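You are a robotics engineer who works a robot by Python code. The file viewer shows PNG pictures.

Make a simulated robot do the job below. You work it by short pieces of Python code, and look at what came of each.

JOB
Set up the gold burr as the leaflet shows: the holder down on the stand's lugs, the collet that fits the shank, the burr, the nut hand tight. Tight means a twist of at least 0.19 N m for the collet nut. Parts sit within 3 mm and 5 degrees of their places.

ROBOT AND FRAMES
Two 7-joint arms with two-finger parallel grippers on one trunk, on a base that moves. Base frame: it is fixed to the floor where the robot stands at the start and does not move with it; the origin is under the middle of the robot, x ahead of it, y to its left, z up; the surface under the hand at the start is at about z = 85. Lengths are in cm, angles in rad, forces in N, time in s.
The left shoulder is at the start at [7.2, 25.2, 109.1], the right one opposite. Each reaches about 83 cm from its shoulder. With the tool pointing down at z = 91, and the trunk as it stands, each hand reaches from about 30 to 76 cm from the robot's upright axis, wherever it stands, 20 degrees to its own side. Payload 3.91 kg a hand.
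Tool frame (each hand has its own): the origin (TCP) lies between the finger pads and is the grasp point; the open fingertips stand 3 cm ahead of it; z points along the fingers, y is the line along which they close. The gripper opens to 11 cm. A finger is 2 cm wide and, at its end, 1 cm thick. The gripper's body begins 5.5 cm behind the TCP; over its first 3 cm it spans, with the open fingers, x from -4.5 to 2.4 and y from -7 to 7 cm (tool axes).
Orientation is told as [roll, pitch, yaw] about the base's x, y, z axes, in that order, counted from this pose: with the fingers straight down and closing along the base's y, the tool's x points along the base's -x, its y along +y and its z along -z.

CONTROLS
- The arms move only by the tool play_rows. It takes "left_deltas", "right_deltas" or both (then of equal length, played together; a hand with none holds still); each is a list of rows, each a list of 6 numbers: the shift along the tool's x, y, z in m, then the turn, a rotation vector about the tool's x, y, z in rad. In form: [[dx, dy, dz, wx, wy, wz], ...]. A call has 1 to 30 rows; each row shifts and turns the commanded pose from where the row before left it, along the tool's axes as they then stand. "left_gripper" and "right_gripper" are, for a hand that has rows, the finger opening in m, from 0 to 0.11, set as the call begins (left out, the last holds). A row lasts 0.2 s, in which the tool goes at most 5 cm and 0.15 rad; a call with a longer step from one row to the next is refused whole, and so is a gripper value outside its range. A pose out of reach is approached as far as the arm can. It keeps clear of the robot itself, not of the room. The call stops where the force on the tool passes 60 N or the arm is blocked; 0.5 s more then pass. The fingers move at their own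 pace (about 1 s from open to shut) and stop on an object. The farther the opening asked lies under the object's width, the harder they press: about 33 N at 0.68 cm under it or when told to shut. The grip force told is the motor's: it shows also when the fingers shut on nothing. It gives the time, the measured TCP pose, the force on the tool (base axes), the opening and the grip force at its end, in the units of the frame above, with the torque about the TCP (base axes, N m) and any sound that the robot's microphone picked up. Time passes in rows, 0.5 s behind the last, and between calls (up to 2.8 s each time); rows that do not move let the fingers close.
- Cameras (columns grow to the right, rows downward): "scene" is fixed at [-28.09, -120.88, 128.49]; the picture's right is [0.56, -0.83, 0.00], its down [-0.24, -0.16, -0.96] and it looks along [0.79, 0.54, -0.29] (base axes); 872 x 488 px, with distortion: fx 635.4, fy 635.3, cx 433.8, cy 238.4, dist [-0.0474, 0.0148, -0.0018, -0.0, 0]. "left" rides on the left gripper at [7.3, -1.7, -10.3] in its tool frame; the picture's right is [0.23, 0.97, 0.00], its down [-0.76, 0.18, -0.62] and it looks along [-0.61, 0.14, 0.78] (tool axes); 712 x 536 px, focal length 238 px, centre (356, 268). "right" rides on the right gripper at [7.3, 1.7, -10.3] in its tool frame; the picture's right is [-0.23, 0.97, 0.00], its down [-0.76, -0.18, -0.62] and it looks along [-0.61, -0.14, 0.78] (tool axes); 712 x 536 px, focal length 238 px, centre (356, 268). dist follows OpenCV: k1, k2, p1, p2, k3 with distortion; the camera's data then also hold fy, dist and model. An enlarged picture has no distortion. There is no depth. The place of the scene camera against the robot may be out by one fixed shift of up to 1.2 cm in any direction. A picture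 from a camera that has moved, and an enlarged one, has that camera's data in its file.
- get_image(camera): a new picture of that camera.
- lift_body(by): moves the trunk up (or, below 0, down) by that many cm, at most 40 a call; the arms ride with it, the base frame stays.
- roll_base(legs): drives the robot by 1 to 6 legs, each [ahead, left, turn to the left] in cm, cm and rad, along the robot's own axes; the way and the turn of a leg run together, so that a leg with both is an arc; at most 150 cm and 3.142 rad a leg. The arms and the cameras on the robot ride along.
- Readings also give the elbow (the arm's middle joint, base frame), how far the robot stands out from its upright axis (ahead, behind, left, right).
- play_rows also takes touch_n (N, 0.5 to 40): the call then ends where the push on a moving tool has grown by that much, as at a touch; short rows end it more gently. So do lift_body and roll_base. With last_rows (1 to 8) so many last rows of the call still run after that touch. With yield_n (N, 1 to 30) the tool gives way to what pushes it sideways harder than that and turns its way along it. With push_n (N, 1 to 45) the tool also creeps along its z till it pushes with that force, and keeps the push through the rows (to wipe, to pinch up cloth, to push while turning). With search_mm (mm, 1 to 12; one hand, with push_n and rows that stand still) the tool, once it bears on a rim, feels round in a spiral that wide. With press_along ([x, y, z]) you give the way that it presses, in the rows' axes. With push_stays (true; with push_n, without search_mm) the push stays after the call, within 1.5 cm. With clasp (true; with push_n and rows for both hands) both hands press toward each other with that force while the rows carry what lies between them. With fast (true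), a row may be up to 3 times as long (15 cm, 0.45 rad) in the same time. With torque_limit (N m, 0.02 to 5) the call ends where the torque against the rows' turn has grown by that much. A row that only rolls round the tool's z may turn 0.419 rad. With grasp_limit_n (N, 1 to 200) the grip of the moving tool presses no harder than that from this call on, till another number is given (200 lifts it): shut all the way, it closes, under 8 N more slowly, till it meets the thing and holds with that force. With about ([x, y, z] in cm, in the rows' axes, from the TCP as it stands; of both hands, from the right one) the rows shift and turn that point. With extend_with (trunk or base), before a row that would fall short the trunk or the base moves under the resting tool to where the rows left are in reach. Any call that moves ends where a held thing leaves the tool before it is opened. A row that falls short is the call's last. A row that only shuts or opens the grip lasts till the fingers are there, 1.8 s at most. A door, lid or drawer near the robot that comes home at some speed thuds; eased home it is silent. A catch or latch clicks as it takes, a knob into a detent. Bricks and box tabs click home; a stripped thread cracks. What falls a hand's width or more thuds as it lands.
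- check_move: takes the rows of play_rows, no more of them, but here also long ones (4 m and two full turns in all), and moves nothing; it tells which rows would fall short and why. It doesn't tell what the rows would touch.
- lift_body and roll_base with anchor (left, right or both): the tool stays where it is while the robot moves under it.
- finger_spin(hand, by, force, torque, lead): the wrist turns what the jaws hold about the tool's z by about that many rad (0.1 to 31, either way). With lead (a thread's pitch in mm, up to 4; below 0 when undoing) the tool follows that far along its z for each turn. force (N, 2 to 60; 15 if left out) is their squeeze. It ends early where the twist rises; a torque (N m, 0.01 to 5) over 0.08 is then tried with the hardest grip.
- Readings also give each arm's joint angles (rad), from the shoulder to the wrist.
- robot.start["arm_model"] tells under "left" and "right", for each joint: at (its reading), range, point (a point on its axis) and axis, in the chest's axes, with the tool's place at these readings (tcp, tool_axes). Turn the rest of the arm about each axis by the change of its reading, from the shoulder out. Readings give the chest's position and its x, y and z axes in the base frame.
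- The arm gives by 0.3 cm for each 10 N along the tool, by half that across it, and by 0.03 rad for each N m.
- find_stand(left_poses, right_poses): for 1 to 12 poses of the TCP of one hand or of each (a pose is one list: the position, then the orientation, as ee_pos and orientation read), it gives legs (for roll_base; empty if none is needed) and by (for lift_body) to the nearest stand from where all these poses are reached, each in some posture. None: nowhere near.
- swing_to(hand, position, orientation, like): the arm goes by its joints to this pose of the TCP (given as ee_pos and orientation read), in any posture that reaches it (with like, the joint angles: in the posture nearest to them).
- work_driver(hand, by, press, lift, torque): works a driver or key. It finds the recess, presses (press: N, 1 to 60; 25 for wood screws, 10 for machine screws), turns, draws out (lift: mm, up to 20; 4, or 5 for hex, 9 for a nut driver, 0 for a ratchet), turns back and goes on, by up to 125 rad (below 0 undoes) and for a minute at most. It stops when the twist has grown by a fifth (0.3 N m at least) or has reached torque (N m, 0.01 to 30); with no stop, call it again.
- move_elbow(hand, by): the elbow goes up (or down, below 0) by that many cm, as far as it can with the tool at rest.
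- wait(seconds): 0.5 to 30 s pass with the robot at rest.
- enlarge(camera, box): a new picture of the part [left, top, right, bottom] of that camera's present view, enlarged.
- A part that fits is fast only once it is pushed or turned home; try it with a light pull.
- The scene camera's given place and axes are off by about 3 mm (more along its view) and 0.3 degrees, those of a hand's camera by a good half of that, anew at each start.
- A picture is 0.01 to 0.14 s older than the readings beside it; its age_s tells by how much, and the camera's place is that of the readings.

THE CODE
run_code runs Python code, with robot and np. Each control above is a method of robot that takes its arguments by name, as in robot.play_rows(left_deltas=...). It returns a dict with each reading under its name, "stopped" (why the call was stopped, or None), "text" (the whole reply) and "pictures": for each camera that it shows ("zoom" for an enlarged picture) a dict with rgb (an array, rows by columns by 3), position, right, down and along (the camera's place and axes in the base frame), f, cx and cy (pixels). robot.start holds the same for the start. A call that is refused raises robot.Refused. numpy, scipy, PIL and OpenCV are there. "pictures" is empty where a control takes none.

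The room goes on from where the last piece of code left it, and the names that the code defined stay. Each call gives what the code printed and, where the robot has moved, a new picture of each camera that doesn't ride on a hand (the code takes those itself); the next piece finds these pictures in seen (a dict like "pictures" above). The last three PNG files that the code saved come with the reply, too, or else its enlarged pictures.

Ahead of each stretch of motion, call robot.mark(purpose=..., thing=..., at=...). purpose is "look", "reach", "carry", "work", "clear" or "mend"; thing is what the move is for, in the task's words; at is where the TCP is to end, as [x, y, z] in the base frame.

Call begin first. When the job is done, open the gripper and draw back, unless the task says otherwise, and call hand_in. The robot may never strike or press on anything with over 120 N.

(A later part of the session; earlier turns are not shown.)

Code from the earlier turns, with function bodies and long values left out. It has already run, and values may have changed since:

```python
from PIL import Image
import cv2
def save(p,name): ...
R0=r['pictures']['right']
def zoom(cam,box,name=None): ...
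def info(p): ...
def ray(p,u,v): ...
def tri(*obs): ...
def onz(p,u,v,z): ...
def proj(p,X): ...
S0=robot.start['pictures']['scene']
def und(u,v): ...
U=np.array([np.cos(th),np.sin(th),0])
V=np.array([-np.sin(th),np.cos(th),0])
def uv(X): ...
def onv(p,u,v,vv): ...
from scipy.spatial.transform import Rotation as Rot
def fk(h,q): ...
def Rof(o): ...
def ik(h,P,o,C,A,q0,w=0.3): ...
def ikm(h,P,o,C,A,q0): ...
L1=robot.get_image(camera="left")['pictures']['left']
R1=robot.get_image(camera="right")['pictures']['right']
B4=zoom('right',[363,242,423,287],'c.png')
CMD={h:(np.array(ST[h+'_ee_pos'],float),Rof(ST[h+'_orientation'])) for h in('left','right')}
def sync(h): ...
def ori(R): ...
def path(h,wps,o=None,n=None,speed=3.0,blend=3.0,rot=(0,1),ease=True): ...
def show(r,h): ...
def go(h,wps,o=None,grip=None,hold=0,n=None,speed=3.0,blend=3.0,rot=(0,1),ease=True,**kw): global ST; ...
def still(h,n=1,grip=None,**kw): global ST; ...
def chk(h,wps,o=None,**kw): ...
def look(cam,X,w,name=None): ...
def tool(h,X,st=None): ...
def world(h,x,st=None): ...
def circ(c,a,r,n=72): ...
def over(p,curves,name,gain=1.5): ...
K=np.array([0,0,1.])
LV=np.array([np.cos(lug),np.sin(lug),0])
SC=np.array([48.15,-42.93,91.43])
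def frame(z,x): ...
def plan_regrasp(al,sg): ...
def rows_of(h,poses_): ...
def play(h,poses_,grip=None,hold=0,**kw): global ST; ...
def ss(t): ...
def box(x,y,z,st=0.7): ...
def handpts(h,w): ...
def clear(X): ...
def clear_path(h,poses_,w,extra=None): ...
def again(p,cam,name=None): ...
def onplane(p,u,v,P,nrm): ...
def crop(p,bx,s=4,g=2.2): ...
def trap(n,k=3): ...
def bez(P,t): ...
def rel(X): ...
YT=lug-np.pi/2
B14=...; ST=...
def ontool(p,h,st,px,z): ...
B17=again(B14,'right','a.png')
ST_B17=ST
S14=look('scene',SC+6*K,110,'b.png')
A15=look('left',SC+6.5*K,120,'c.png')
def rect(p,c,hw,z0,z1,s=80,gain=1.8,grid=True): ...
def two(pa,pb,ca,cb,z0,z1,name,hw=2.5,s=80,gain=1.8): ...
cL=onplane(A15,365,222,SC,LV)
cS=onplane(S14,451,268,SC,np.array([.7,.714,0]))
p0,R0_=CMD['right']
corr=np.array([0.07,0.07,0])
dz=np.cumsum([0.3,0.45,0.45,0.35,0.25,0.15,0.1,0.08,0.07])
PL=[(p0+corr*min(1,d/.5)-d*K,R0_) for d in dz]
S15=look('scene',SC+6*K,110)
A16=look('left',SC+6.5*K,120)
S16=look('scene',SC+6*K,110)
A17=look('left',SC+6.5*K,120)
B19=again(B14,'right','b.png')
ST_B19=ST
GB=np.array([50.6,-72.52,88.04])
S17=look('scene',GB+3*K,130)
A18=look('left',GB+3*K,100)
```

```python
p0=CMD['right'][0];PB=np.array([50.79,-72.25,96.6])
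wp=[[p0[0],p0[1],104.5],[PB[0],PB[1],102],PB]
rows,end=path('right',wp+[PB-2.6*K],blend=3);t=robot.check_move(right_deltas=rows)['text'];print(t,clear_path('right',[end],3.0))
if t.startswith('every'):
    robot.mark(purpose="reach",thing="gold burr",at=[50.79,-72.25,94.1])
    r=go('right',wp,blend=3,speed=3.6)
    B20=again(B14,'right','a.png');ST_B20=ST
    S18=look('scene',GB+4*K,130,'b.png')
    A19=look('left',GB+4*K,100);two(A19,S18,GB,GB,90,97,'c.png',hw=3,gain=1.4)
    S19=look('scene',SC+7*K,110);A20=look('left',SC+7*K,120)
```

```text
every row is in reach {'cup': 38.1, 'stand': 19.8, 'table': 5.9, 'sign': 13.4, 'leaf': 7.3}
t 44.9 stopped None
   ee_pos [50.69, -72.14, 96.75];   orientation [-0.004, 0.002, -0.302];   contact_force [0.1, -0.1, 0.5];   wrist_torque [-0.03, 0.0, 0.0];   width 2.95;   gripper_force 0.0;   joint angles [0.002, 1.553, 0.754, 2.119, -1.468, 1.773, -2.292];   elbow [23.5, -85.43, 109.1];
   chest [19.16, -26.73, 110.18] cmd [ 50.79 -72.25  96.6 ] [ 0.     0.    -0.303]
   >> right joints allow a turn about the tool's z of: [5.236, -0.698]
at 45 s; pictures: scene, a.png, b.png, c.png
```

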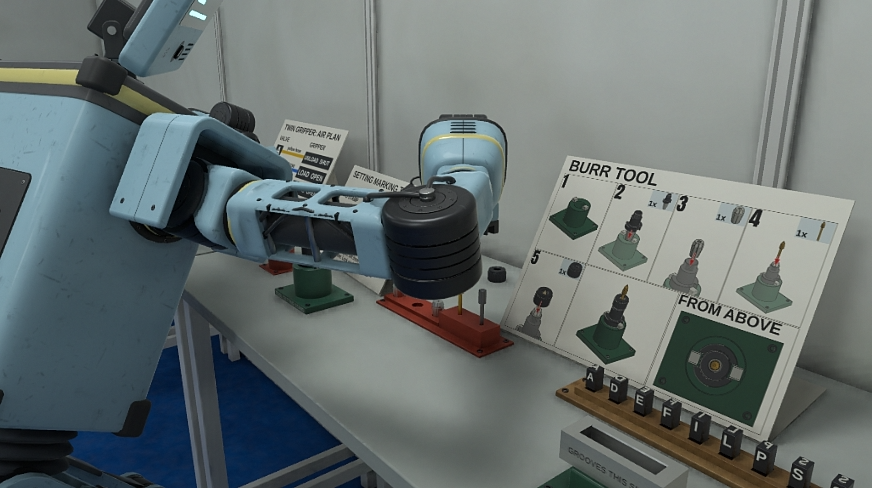

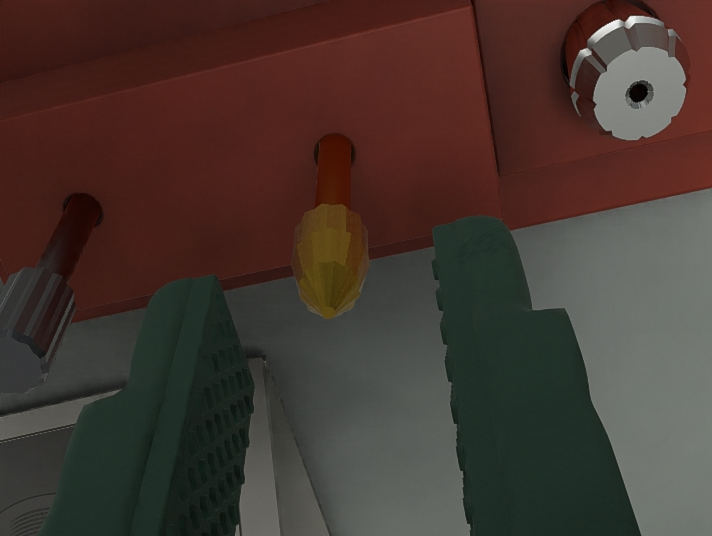

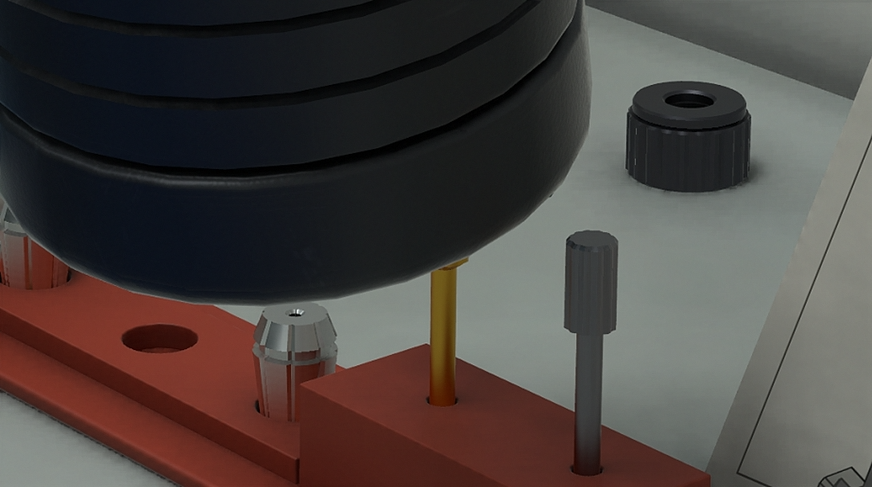

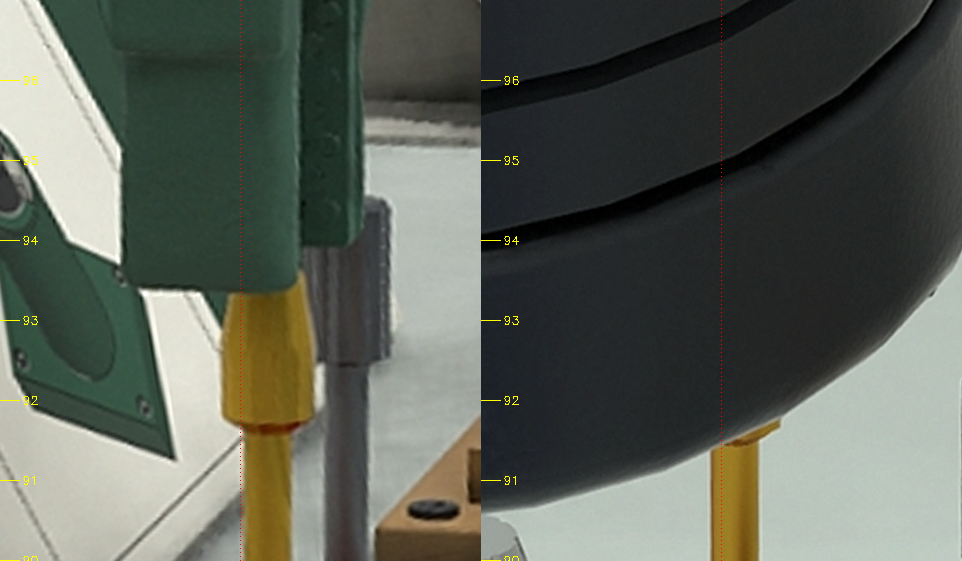

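```python
print('tip',ontool(B20,'right',ST_B20,(329,314),2.62).round(2),'head',ontool(B20,'right',ST_B20,(331,258),4.1).round(2),'base',ontool(B20,'right',ST_B20,(335,152),8.7).round(2))
print('fingers',[ontool(B20,'right',ST_B20,px,3.15).round(2) for px in[(215,276),(254,385),(433,227)]])
print('collet held',ontool(B17,'right',ST_B17,(337,350),1.85).round(2),'seated',ontool(B19,'right',ST_B19,(335,330),2.3).round(2))
A19=look('left',GB+5*K,70);Image.fromarray(rect(A19,GB,3,90,98,s=90,gain=1.8)[0]).save('a.png')
Image.fromarray(rect(A20,cL,2.5,94,99,s=120,gain=1.8)[0]).save('b.png')
```

```text
tip [ 0.35 -0.38  2.62] head [ 0.45 -0.35  4.1 ] base [ 0.31 -0.38  8.7 ]
fingers [array([ 1.01, -1.87,  3.15]), array([-0.85, -1.85,  3.15]), array([1.03, 1.24, 3.15])]
collet held [ 0.13 -0.02  1.85] seated [ 0.28 -0.11  2.3 ]
at 45 s; pictures: a.png, b.png
```

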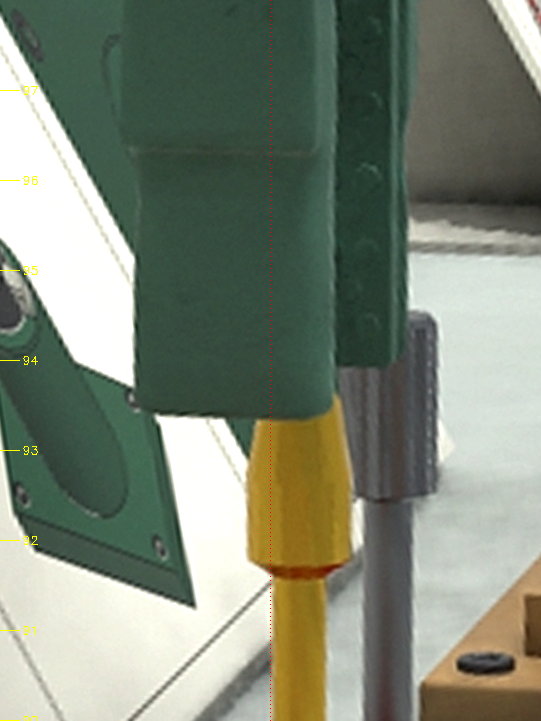

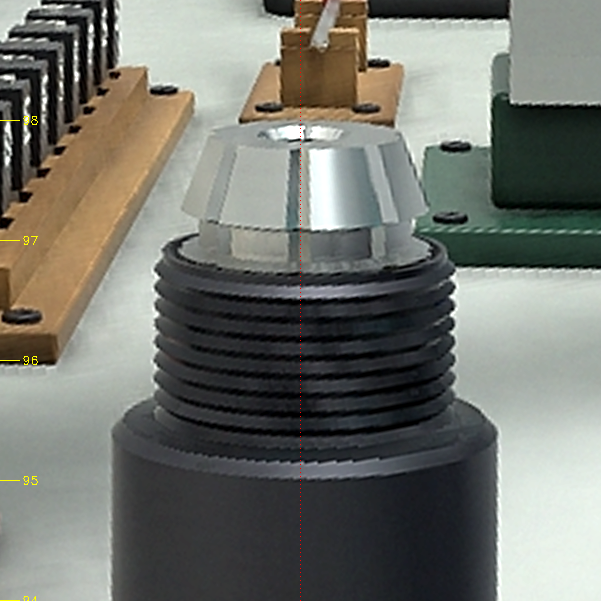

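```python
def tcam(p,h='right'):
    s=1 if h=='right' else -1
    q=dict(p);q['position']=np.array([7.3,1.7*s,-10.3]);q['right']=np.array([-0.2275*s,0.9738,0]);q['down']=np.array([-0.7615,-0.178*s,-0.6233]);q['along']=np.array([-0.607,-0.1418*s,0.782]);return q
def tz(p,px,z):return onz(tcam(p),*px,z).round(3)
print([tz(B20,px,3.15) for px in[(215,276),(254,385),(433,227)]],[tz(B14,px,3.15) for px in[(193,279),(234,386),(456,222)]])
print('burr',tz(B20,(329,314),2.62),tz(B20,(335,152),8.7),'collet held',tz(B17,(337,350),1.85),'seated',tz(B19,(335,330),2.3))
p0,R0_=CMD['right'];d=R0_@np.array([0.22,-0.05,0]);PB=p0+d-2.6*K
r=go('right',[p0+d-1.0*K,PB],speed=1.0,blend=0.5,grip=0.02)
B21=again(B14,'right','a.png');ST_B21=ST
```

```text
[array([ 1.068, -1.725,  3.15 ]), array([-0.796, -1.706,  3.15 ]), array([1.093, 1.388, 3.15 ])] [array([ 1.094, -2.041,  3.15 ]), array([-0.745, -2.006,  3.15 ]), array([1.094, 1.705, 3.15 ])]
burr [ 0.403 -0.232  2.62 ] [ 0.386 -0.227  8.7  ] collet held [ 0.265 -0.143  1.85 ] seated [ 0.316 -0.164  2.3  ]
t 46.0 stopped None
   ee_pos [50.63, -72.29, 94.07];   orientation [-0.004, 0.0, -0.302];   contact_force [0.5, -0.1, 0.8];   wrist_torque [-0.01, 0.0, -0.04];   width 1.99;   gripper_force 0.2;   joint angles [-0.026, 1.52, 0.716, 2.138, -1.525, 1.728, -2.297];   elbow [22.9, -85.36, 108.21];
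   chest [19.16, -26.73, 110.18] cmd [ 50.57 -72.23  94.  ] [ 0.     0.    -0.303]
   >> right joints allow a turn about the tool's z of: [5.236, -0.698]
at 46 s; pictures: scene, a.png
```

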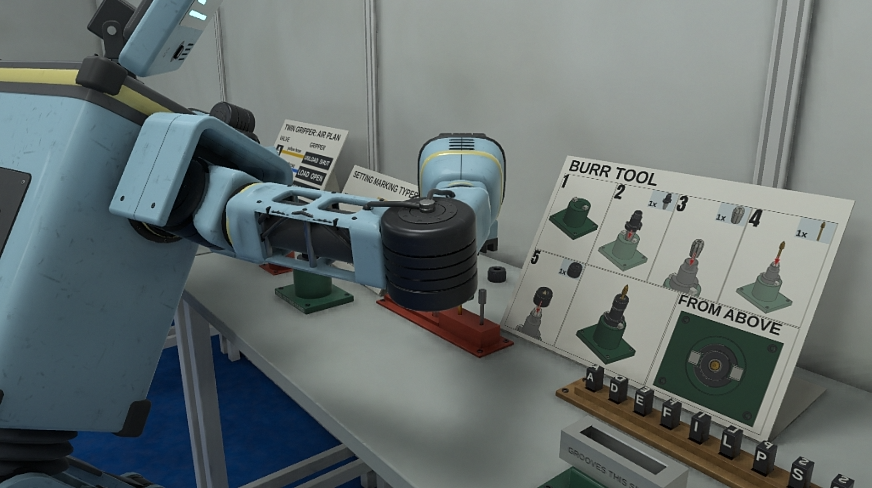

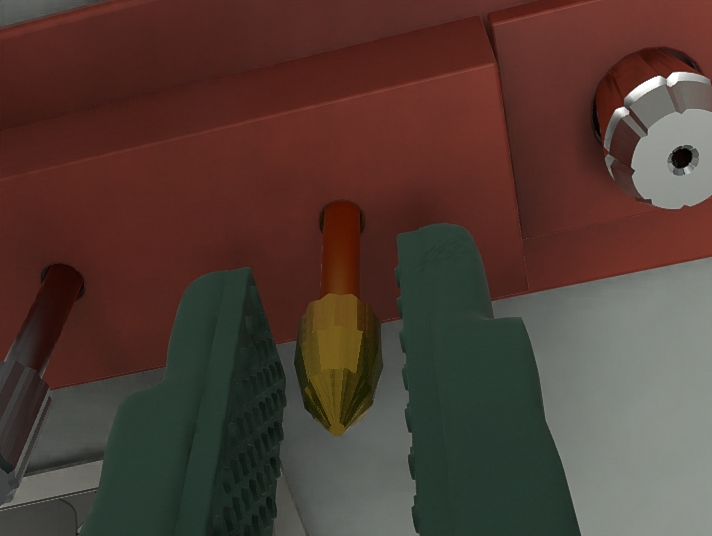

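```python
print('burr',tz(B21,(338,432),0.0),tz(B21,(342,219),6.05))
r=still('right',1,grip=0.0)
B22=again(B14,'right','a.png');ST_B22=ST
PT2=np.array([48.26,-42.64,107.6])
wp=[[PB[0],PB[1],108.5],[PT2[0],PT2[1],109],PT2]
chk('right',wp+[PT2-6*K],blend=6)
```

```text
burr [ 0.232 -0.118  0.   ] [ 0.234 -0.112  6.05 ]
t 46.6 stopped None
   ee_pos [50.63, -72.29, 94.07];   orientation [-0.004, 0.002, -0.304];   contact_force [0.0, -0.7, -0.1];   wrist_torque [0.0, 0.01, 0.03];   width 1.05;   gripper_force 32.9;   joint angles [-0.026, 1.52, 0.714, 2.138, -1.524, 1.728, -2.297];   elbow [22.9, -85.36, 108.21];
   chest [19.16, -26.73, 110.18] cmd [ 50.57 -72.23  94.  ] [ 0.     0.    -0.303]
   >> left_mean force: [0.14, 0.41, -0.04]
   >> right_mean force: [-0.2, 0.3, 0.01]
   >> right joints allow a turn about the tool's z of: [5.236, -0.698]
25 every row is in reach
at 47 s; pictures: scene, a.png
```

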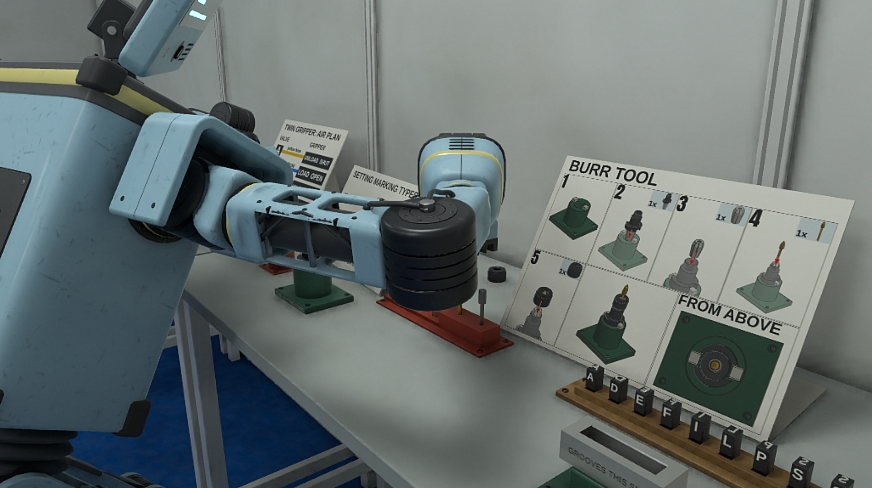

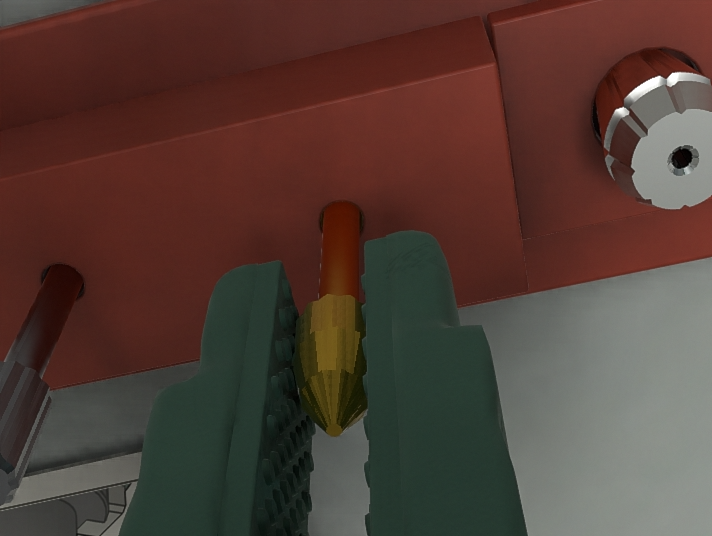

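```python
def prof_path(h,wps,steps,o=None,blend=3.0,rot=(0,1)):
    rows,end=path(h,wps,o,n=400,blend=blend,rot=rot,ease=False)
    p,R=CMD[h];Ps=[p];Rs=[R]
    for w in rows:
        p=p+R@np.array(w[:3])*100;R=R@Rot.from_rotvec(w[3:]).as_matrix();Ps.append(p);Rs.append(R)
    Ps=np.array(Ps);f=np.cumsum(steps)/np.sum(steps)*400
    print('length',np.linalg.norm(np.diff(Ps,axis=0),axis=1).sum().round(1),'steps',np.sum(steps).round(1))
    return [(np.array([np.interp(x,np.arange(401),Ps[:,k]) for k in range(3)]),Rs[int(round(x))]) for x in f]
PL=prof_path('right',wp,[.15,.3,.45,.6,.8,1.0,1.4,1.9,2.4]+[2.8]*10+[2.4,1.9,1.4,1.0,.6,.3,.15],blend=6)
robot.mark(purpose="carry",thing="gold burr",at=[48.26,-42.64,102.0])
r=play('right',PL)
B23=again(B14,'right','a.png');ST_B23=ST
S20=look('scene',SC+10*K,130);A21=look('left',SC+9*K,130)
print(two(A21,S20,cL,cS,96,105,'b.png',hw=2.2,s=90))
```

```text
length 42.8 steps 44.7
t 52.3 stopped None
   ee_pos [48.29, -42.64, 107.66];   orientation [-0.004, 0.002, -0.302];   contact_force [-0.4, 0.3, -0.7];   wrist_torque [0.02, -0.04, 0.02];   width 1.05;   gripper_force 33.0;   joint angles [-0.049, 2.456, 1.096, 2.224, -0.843, 1.356, -1.571];   elbow [36.76, -71.12, 131.42];
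   chest [19.12, -26.86, 110.1] cmd [ 48.26 -42.64 107.6 ] [ 0.     0.    -0.303]
   >> right joints allow a turn about the tool's z of: [4.712, -1.571]
(array([-0.96835729,  0.24956793,  0.        ]), array([ 0.71376599, -0.70038426,  0.        ]))
at 52 s; pictures: scene, a.png, b.png
```

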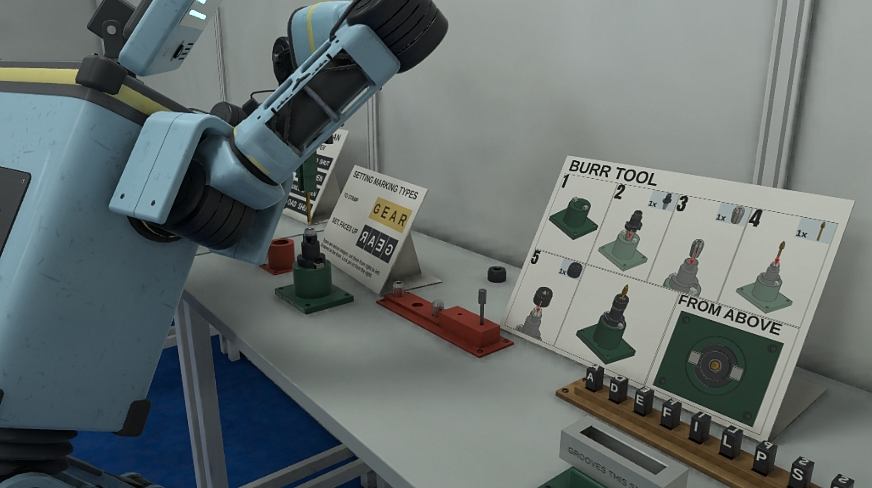

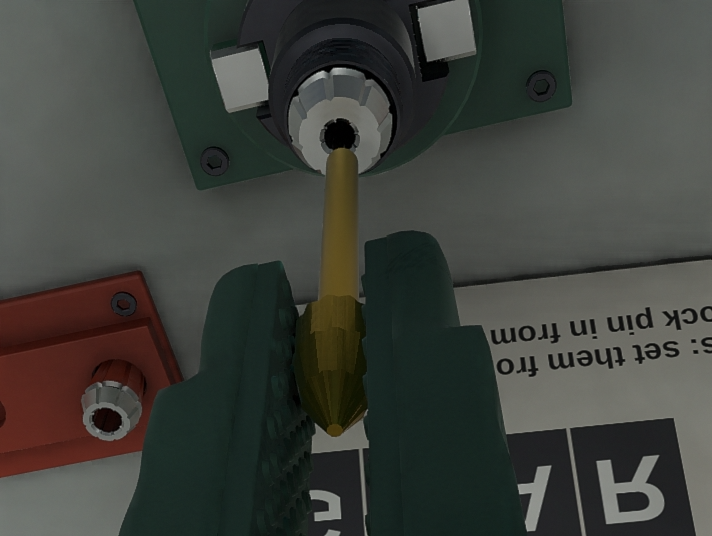

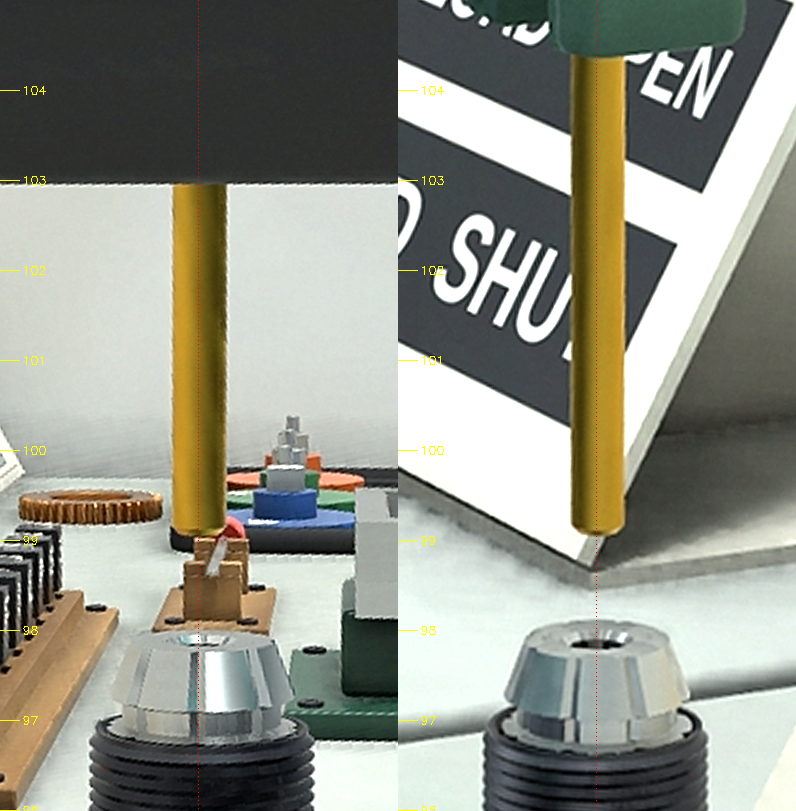

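```python
print(tz(B23,(340,133),9.8),tz(B23,(342,161),8.55))
p0,R0_=CMD['right'];corr=np.array([-0.035,-0.03,0])
dz=np.cumsum([0.3,0.35,0.25,0.15,0.12,0.12,0.15,0.2]+[0.3]*9+[0.2]*10)
PL=[(p0+corr*min(1,d/.5)-d*K,R0_) for d in dz];print(dz[-1])
r=play('right',PL,touch_n=4,hold=2)
B24=again(B14,'right','a.png');ST_B24=ST
S21=look('scene',SC+10*K,130);A22=look('left',SC+9*K,130)
two(A22,S21,cL,cS,96,105,'b.png',hw=2.2,s=90)
```

```text
[ 0.324 -0.158  9.8  ] [ 0.248 -0.127  8.55 ]
6.340000000000001
t 57.9 stopped stopped in row 26 (right hand): the force on the tool changed by as much as was asked; the commanded pose now lies on the row's line, as far along as the tool got
   ee_pos [48.28, -42.84, 101.95];   orientation [-0.004, 0.0, -0.302];   contact_force [0.2, 0.4, 0.2];   wrist_torque [0.0, 0.02, 0.02];   width 1.05;   gripper_force 32.7;   joint angles [-0.152, 2.456, 1.052, 2.32, -0.993, 1.244, -1.485];   elbow [39.1, -71.28, 129.29];
   chest [19.26, -26.78, 110.05] cmd [ 48.22 -42.67 101.26] [ 0.     0.    -0.303]
   >> right joints allow a turn about the tool's z of: [4.538, -1.571]
   >> stopped in row 26 (right hand): the force on the tool changed by as much as was asked; the commanded pose now lies on the row's line, as far along as the tool got
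at 58 s; pictures: scene, a.png, b.png
```

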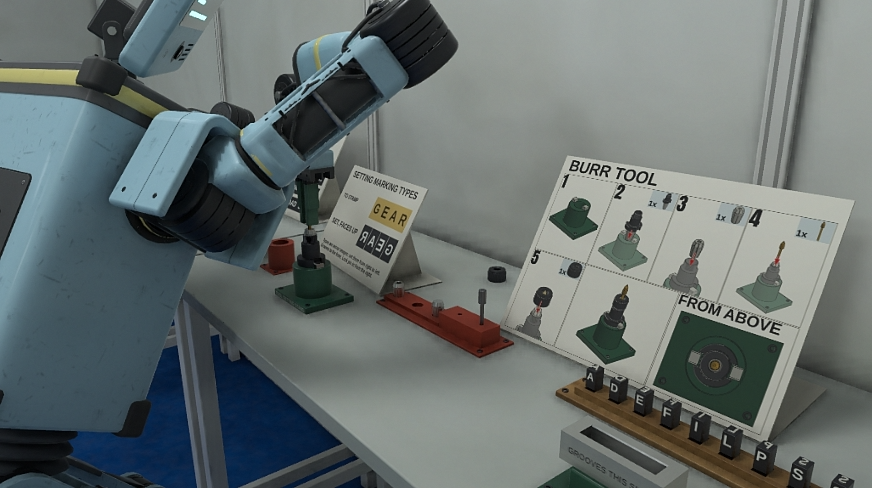

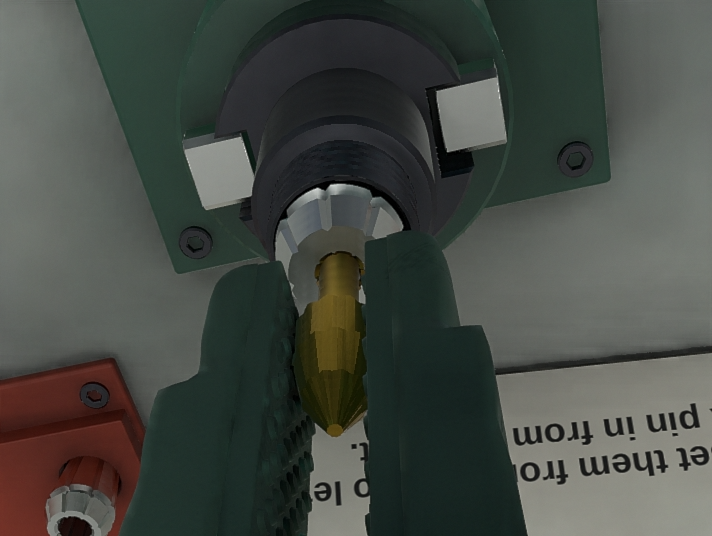

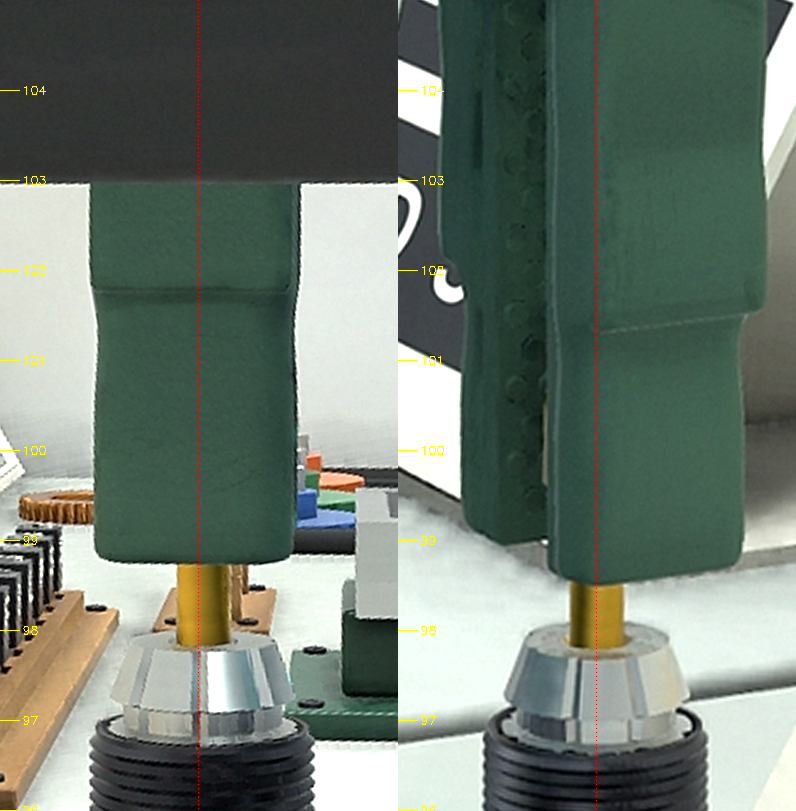

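```python
CMD['right']=(np.array([48.225,-42.67,101.9]),Rof([0,0,YT]))
for nm,o in[('sign TR',((L1,85,181),(S0,*und(429,188)))),('sign BR',((L1,197,82),(S0,*und(380,293)),(R1,450,168))),('leaf TL',((S0,*und(568,156)),(R0,150,409))),('leaf BL',((S0,*und(501,328)),(R1,322,195)))]:
    X,e=tri(*o);print(nm,X,uv(X),e)
print('back edge',uv(onz(R1,360,287,84.9)),uv(onz(B4,560,512,84.9)))
PN=np.array([75.15,-65.65,91.6]);p0=CMD['right'][0]
wp=[[p0[0],p0[1],108.5],72*U-40.5*V+108*K,[PN[0],PN[1],101],PN]
PL=prof_path('right',wp,[.4,.9,1.4,1.9,2.4,3]+[3.6]*10+[3,2.4,1.8,1.2,.7,.3],blend=2.5)
print(clear_path('right',PL+[(PN-3.2*K,PL[-1][1])],5.4))
print([p.round(1).tolist() for p,_ in PL[:7]])
print(robot.check_move(right_deltas=rows_of('right',PL+[(PN-3.2*K,PL[-1][1])]))['text'])
z=zoom('scene',[340,100,600,300],'a.png')
```

```text
sign TR [ 64.82 -56.92 103.72] [ 79.1 -34.5 103.7] [0.25, 0.25]
sign BR [ 55.19 -52.68  85.69] [ 68.6 -33.4  85.7] [0.04, 0.19, 0.16]
leaf TL [ 60.78 -85.12 113.5 ] [ 83.8 -62.6 113.5] [0.58, 0.58]
leaf BL [ 55.06 -77.4   85.13] [ 76.  -57.   85.1] [0.32, 0.32]
back edge [100.2 -47.   84.9] [ 98.4 -33.8  84.9]
length 54.4 steps 55.4
{'cup': 15.3, 'stand': 7.0, 'table': 0.3, 'sign': 2.5, 'leaf': 8.8}
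[[48.2, -42.7, 102.3], [48.2, -42.7, 103.2], [48.2, -42.7, 104.6], [48.2, -42.7, 106.4], [48.7, -43.8, 108.3], [50.0, -46.5, 108.4], [51.4, -49.7, 108.3]]
every row is in reach
at 58 s; pictures: scene, a.png
```

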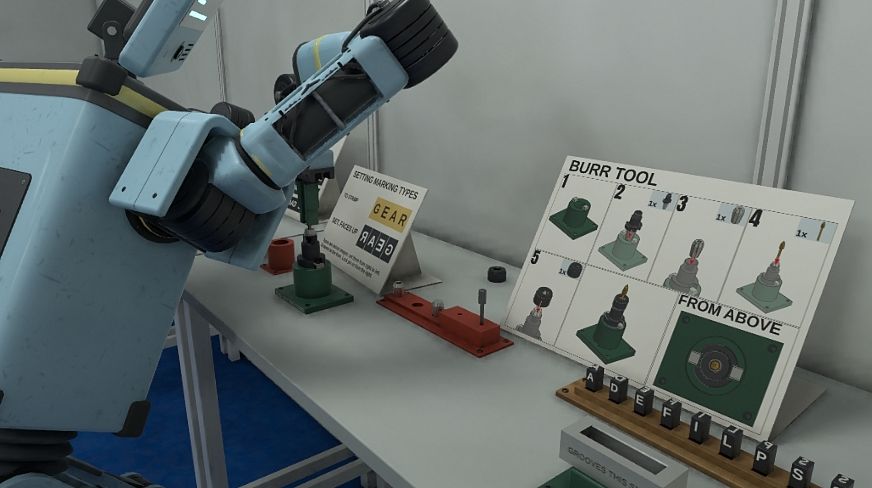

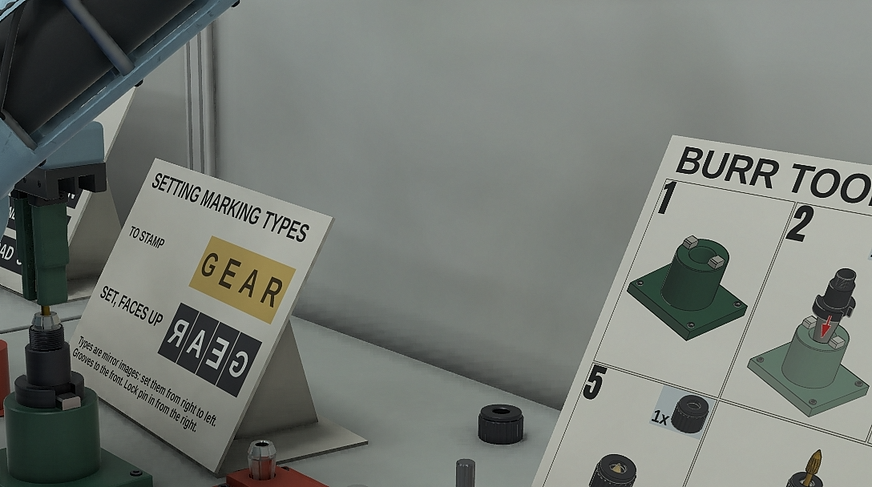

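```python
X,e=tri((S0,*und(568,156)),(R1,308,356));print('leaf TL',X,uv(X),e);LTL=X
STR=np.array([64.82,-56.92,103.72]);SBR=np.array([55.19,-52.68,85.2])
YN=YT+np.radians(13)
wp=[[p0[0],p0[1],108.8],72*U-42*V+108.3*K,91.3*U-42*V+103*K,[PN[0],PN[1],95],PN]
PL=prof_path('right',wp,[.4,.9,1.4,1.9,2.4,3]+[3.6]*11+[3,2.4,1.8,1.2,.7,.3],o=[0,0,YN],blend=5,rot=(0.2,0.7))
Q=handpts('right',5.4);XX=np.vstack([Q@R.T+P for P,R in PL+[(PN-3.2*K,PL[-1][1])]])
dm=min(np.linalg.norm(XX-(SBR+(STR-SBR)*t),axis=1).min() for t in np.linspace(0,1,20));print('sign edge',dm,'max u',(XX@U).max(),'leaf',np.linalg.norm(XX-LTL,axis=1).min())
print([p.round(1).tolist() for p,_ in PL[:7]])
t=robot.check_move(right_deltas=rows_of('right',PL+[(PN-3.2*K,PL[-1][1])]))['text'];print(t)
```

```text
leaf TL [ 69.61 -81.27 111.19] [ 91.  -56.3 111.2] [0.21, 0.21]
length 55.8 steps 59.0
sign edge 3.2126797903581528 max u 97.57166403714848 leaf 7.433413678519498
[[48.2, -42.7, 102.3], [48.2, -42.7, 103.1], [48.2, -42.7, 104.5], [48.3, -42.8, 106.2], [48.7, -44.0, 108.0], [49.8, -46.5, 108.7], [51.0, -49.7, 108.6]]
every row is in reach
at 58 s; pictures: scene
```

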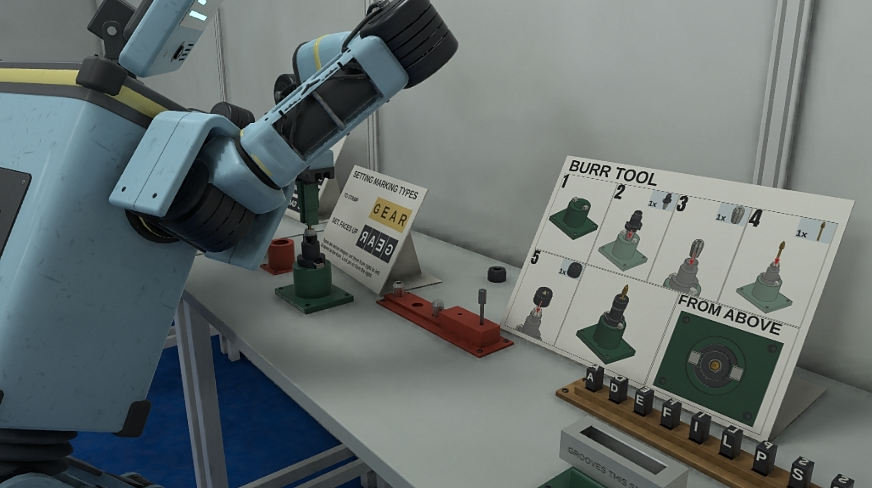

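```python
robot.mark(purpose="clear",thing="gold burr",at=[48.2,-42.7,106.5])
r=still('right',1,grip=0.026)
robot.mark(purpose="reach",thing="collet nut",at=[75.15,-65.65,88.4])
r=play('right',PL,grip=0.054)
NT=np.array([75.04,-65.87,87.05])
B25=zoom('right',[250,110,470,275],'a.png');ST_B25=ST
S22=look('scene',NT+K,100,'b.png')
A23=look('left',SC+8*K,130,'c.png')
```

```text
t 58.5 stopped None
   ee_pos [48.27, -42.84, 101.94];   orientation [-0.004, 0.0, -0.302];   contact_force [0.0, 0.0, 0.2];   wrist_torque [0.03, 0.01, 0.02];   width 2.54;   gripper_force 0.0;   joint angles [-0.152, 2.456, 1.052, 2.32, -0.993, 1.244, -1.485];   elbow [39.1, -71.28, 129.29];
   chest [19.26, -26.78, 110.05] cmd [ 48.22 -42.67 101.9 ] [ 0.     0.    -0.303]
   >> left_mean force: [-0.34, 0.04, -0.38]
   >> right_mean force: [-0.06, -0.23, 0.35]
   >> right joints allow a turn about the tool's z of: [4.538, -1.571]
t 63.4 stopped None
   ee_pos [75.19, -65.56, 91.5];   orientation [-0.004, -0.001, -0.077];   contact_force [-0.1, 0.7, 0.2];   wrist_torque [0.0, 0.02, 0.01];   width 5.43;   gripper_force 0.1;   joint angles [-0.67, 2.389, 0.942, 1.222, -1.185, 1.333, -2.726];   elbow [45.8, -72.89, 116.86];
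   chest [19.26, -26.79, 110.05] cmd [ 75.15 -65.65  91.6 ] [ 0.     0.    -0.076]
   >> right joints allow a turn about the tool's z of: [5.76, -0.175]
at 63 s; pictures: scene, a.png, b.png, c.png
```

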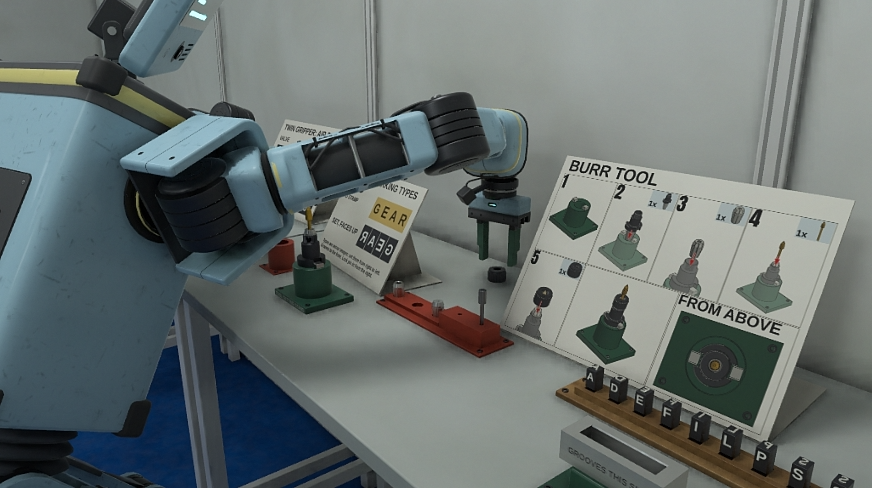

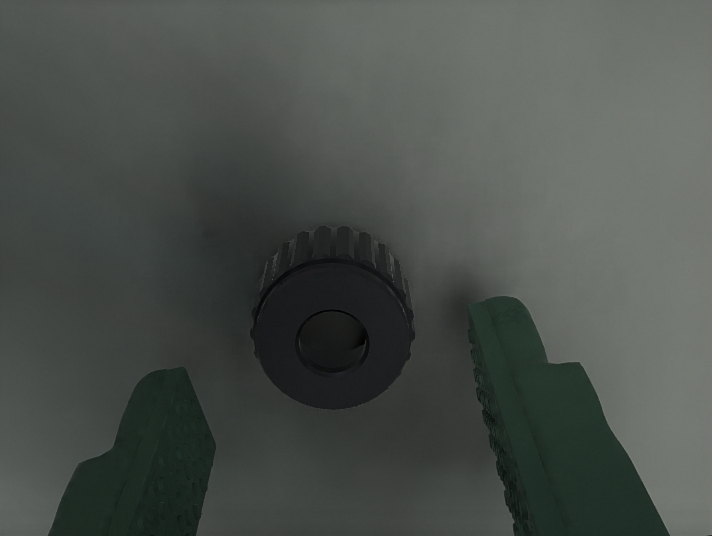

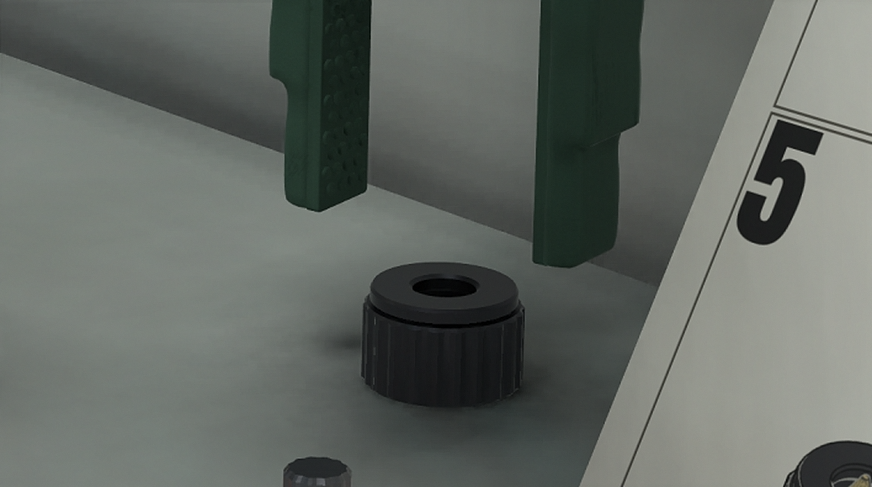

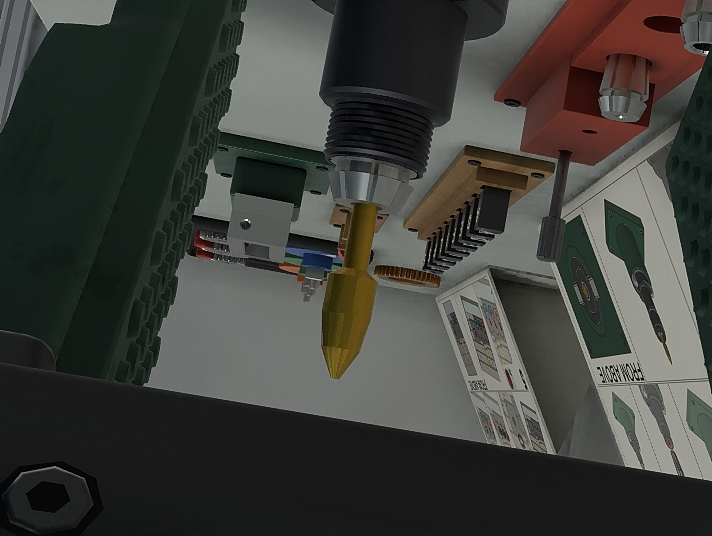

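```python
f1=tri((B25,184,367),(S22,533,263));f2=tri((B25,468,305),(S22,320,211));nn=tri((B25,332,342),(S22,444,285))
print(f1,f2,nn);dzn=(f1[0][2]+f2[0][2])/2-nn[0][2];print('tips above nut',dzn)
print([tz(B25,px,3.15) for px in[(184,367),(216,445),(468,305)]])
def fitc(P):
    P=np.array(P)[:,:2];A_=np.c_[2*P,np.ones(len(P))];s=np.linalg.lstsq(A_,(P**2).sum(1),rcond=None)[0];return s[:2].round(3),round(float(np.sqrt(s[2]+s[:2]@s[:2])),3)
zn=3.15+dzn
print('hole',fitc([tz(B25,px,zn) for px in[(295,343),(370,343),(332,308),(332,377)]]),'top',fitc([tz(B25,px,zn) for px in[(253,340),(411,340),(332,409),(332,264)]]))
Image.fromarray(rect(S22,nn[0],4,84,90,s=90,gain=2.0)[0]).save('a.png')
Image.fromarray(crop(B25,[230,210,440,420],4,2.5)).save('b.png')
```

```text
(array([ 74.03, -68.59,  88.41]), [0.18, 0.18]) (array([ 74.38, -63.03,  88.5 ]), [0.17, 0.17]) (array([ 75.  , -65.88,  87.09]), [0.18, 0.18])
tips above nut 1.3649999999999949
[array([ 1.079, -2.928,  3.15 ]), array([-0.784, -2.916,  3.15 ]), array([1.088, 2.61 , 3.15 ])]
hole (array([ 0.256, -0.173]), 0.786) top (array([ 0.312, -0.17 ]), 1.646)
at 63 s; pictures: a.png, b.png
```

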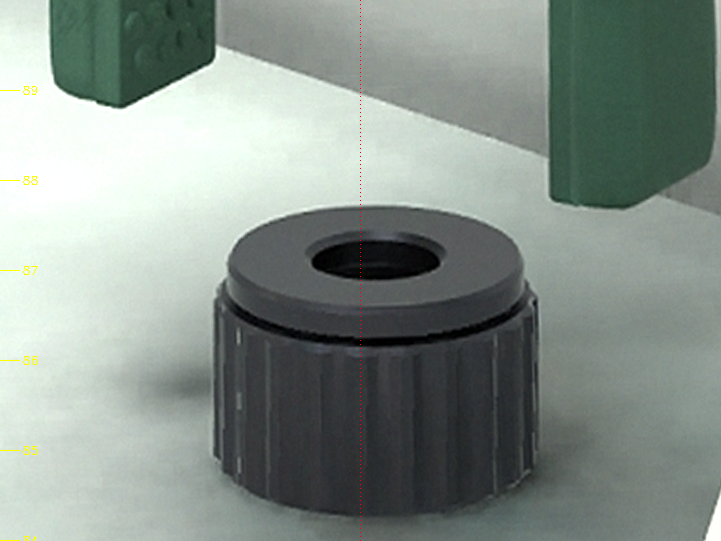

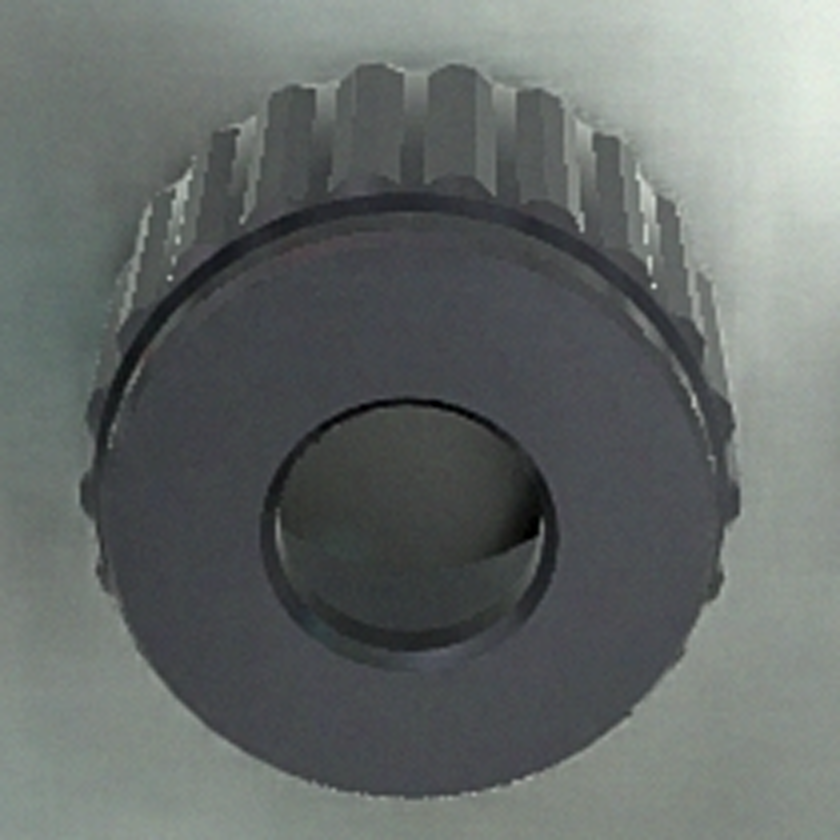

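```python
p0,R0_=CMD['right'];d=R0_@np.array([0.09,-0.01,0]);PN2=p0+d-3.22*K
r=go('right',[PN2],speed=1.0,grip=0.046)
B26=zoom('right',[250,110,470,275],'a.png')
r=still('right',1,grip=0.0)
B27=zoom('right',[250,110,470,275],'b.png');ST_B27=ST
S23=look('scene',NT+K,100,'c.png')
```

```text
t 64.8 stopped None
   ee_pos [74.89, -65.57, 88.23];   orientation [-0.004, -0.001, -0.077];   contact_force [-0.6, -0.3, 0.0];   wrist_torque [0.04, -0.01, 0.04];   width 4.56;   gripper_force 0.0;   joint angles [-0.719, 2.389, 0.923, 1.23, -1.196, 1.267, -2.719];   elbow [46.17, -72.89, 115.35];
   chest [19.26, -26.79, 110.05] cmd [ 75.06 -65.65  88.38] [ 0.     0.    -0.076]
   >> right joints allow a turn about the tool's z of: [5.76, -0.175]
t 65.3 stopped None
   ee_pos [74.89, -65.56, 88.22];   orientation [-0.004, -0.001, -0.077];   contact_force [0.8, 1.3, -0.5];   wrist_torque [0.01, 0.0, -0.02];   width 3.46;   gripper_force 32.9;   joint angles [-0.719, 2.389, 0.923, 1.23, -1.197, 1.267, -2.719];   elbow [46.17, -72.89, 115.35];
   chest [19.26, -26.78, 110.05] cmd [ 75.06 -65.65  88.38] [ 0.     0.    -0.076]
   >> left_mean force: [-0.06, 0.0, 0.2]
   >> right_mean force: [-0.26, 0.39, 0.03]
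   >> right joints allow a turn about the tool's z of: [5.76, -0.175]
at 65 s; pictures: scene, a.png, b.png, c.png
```

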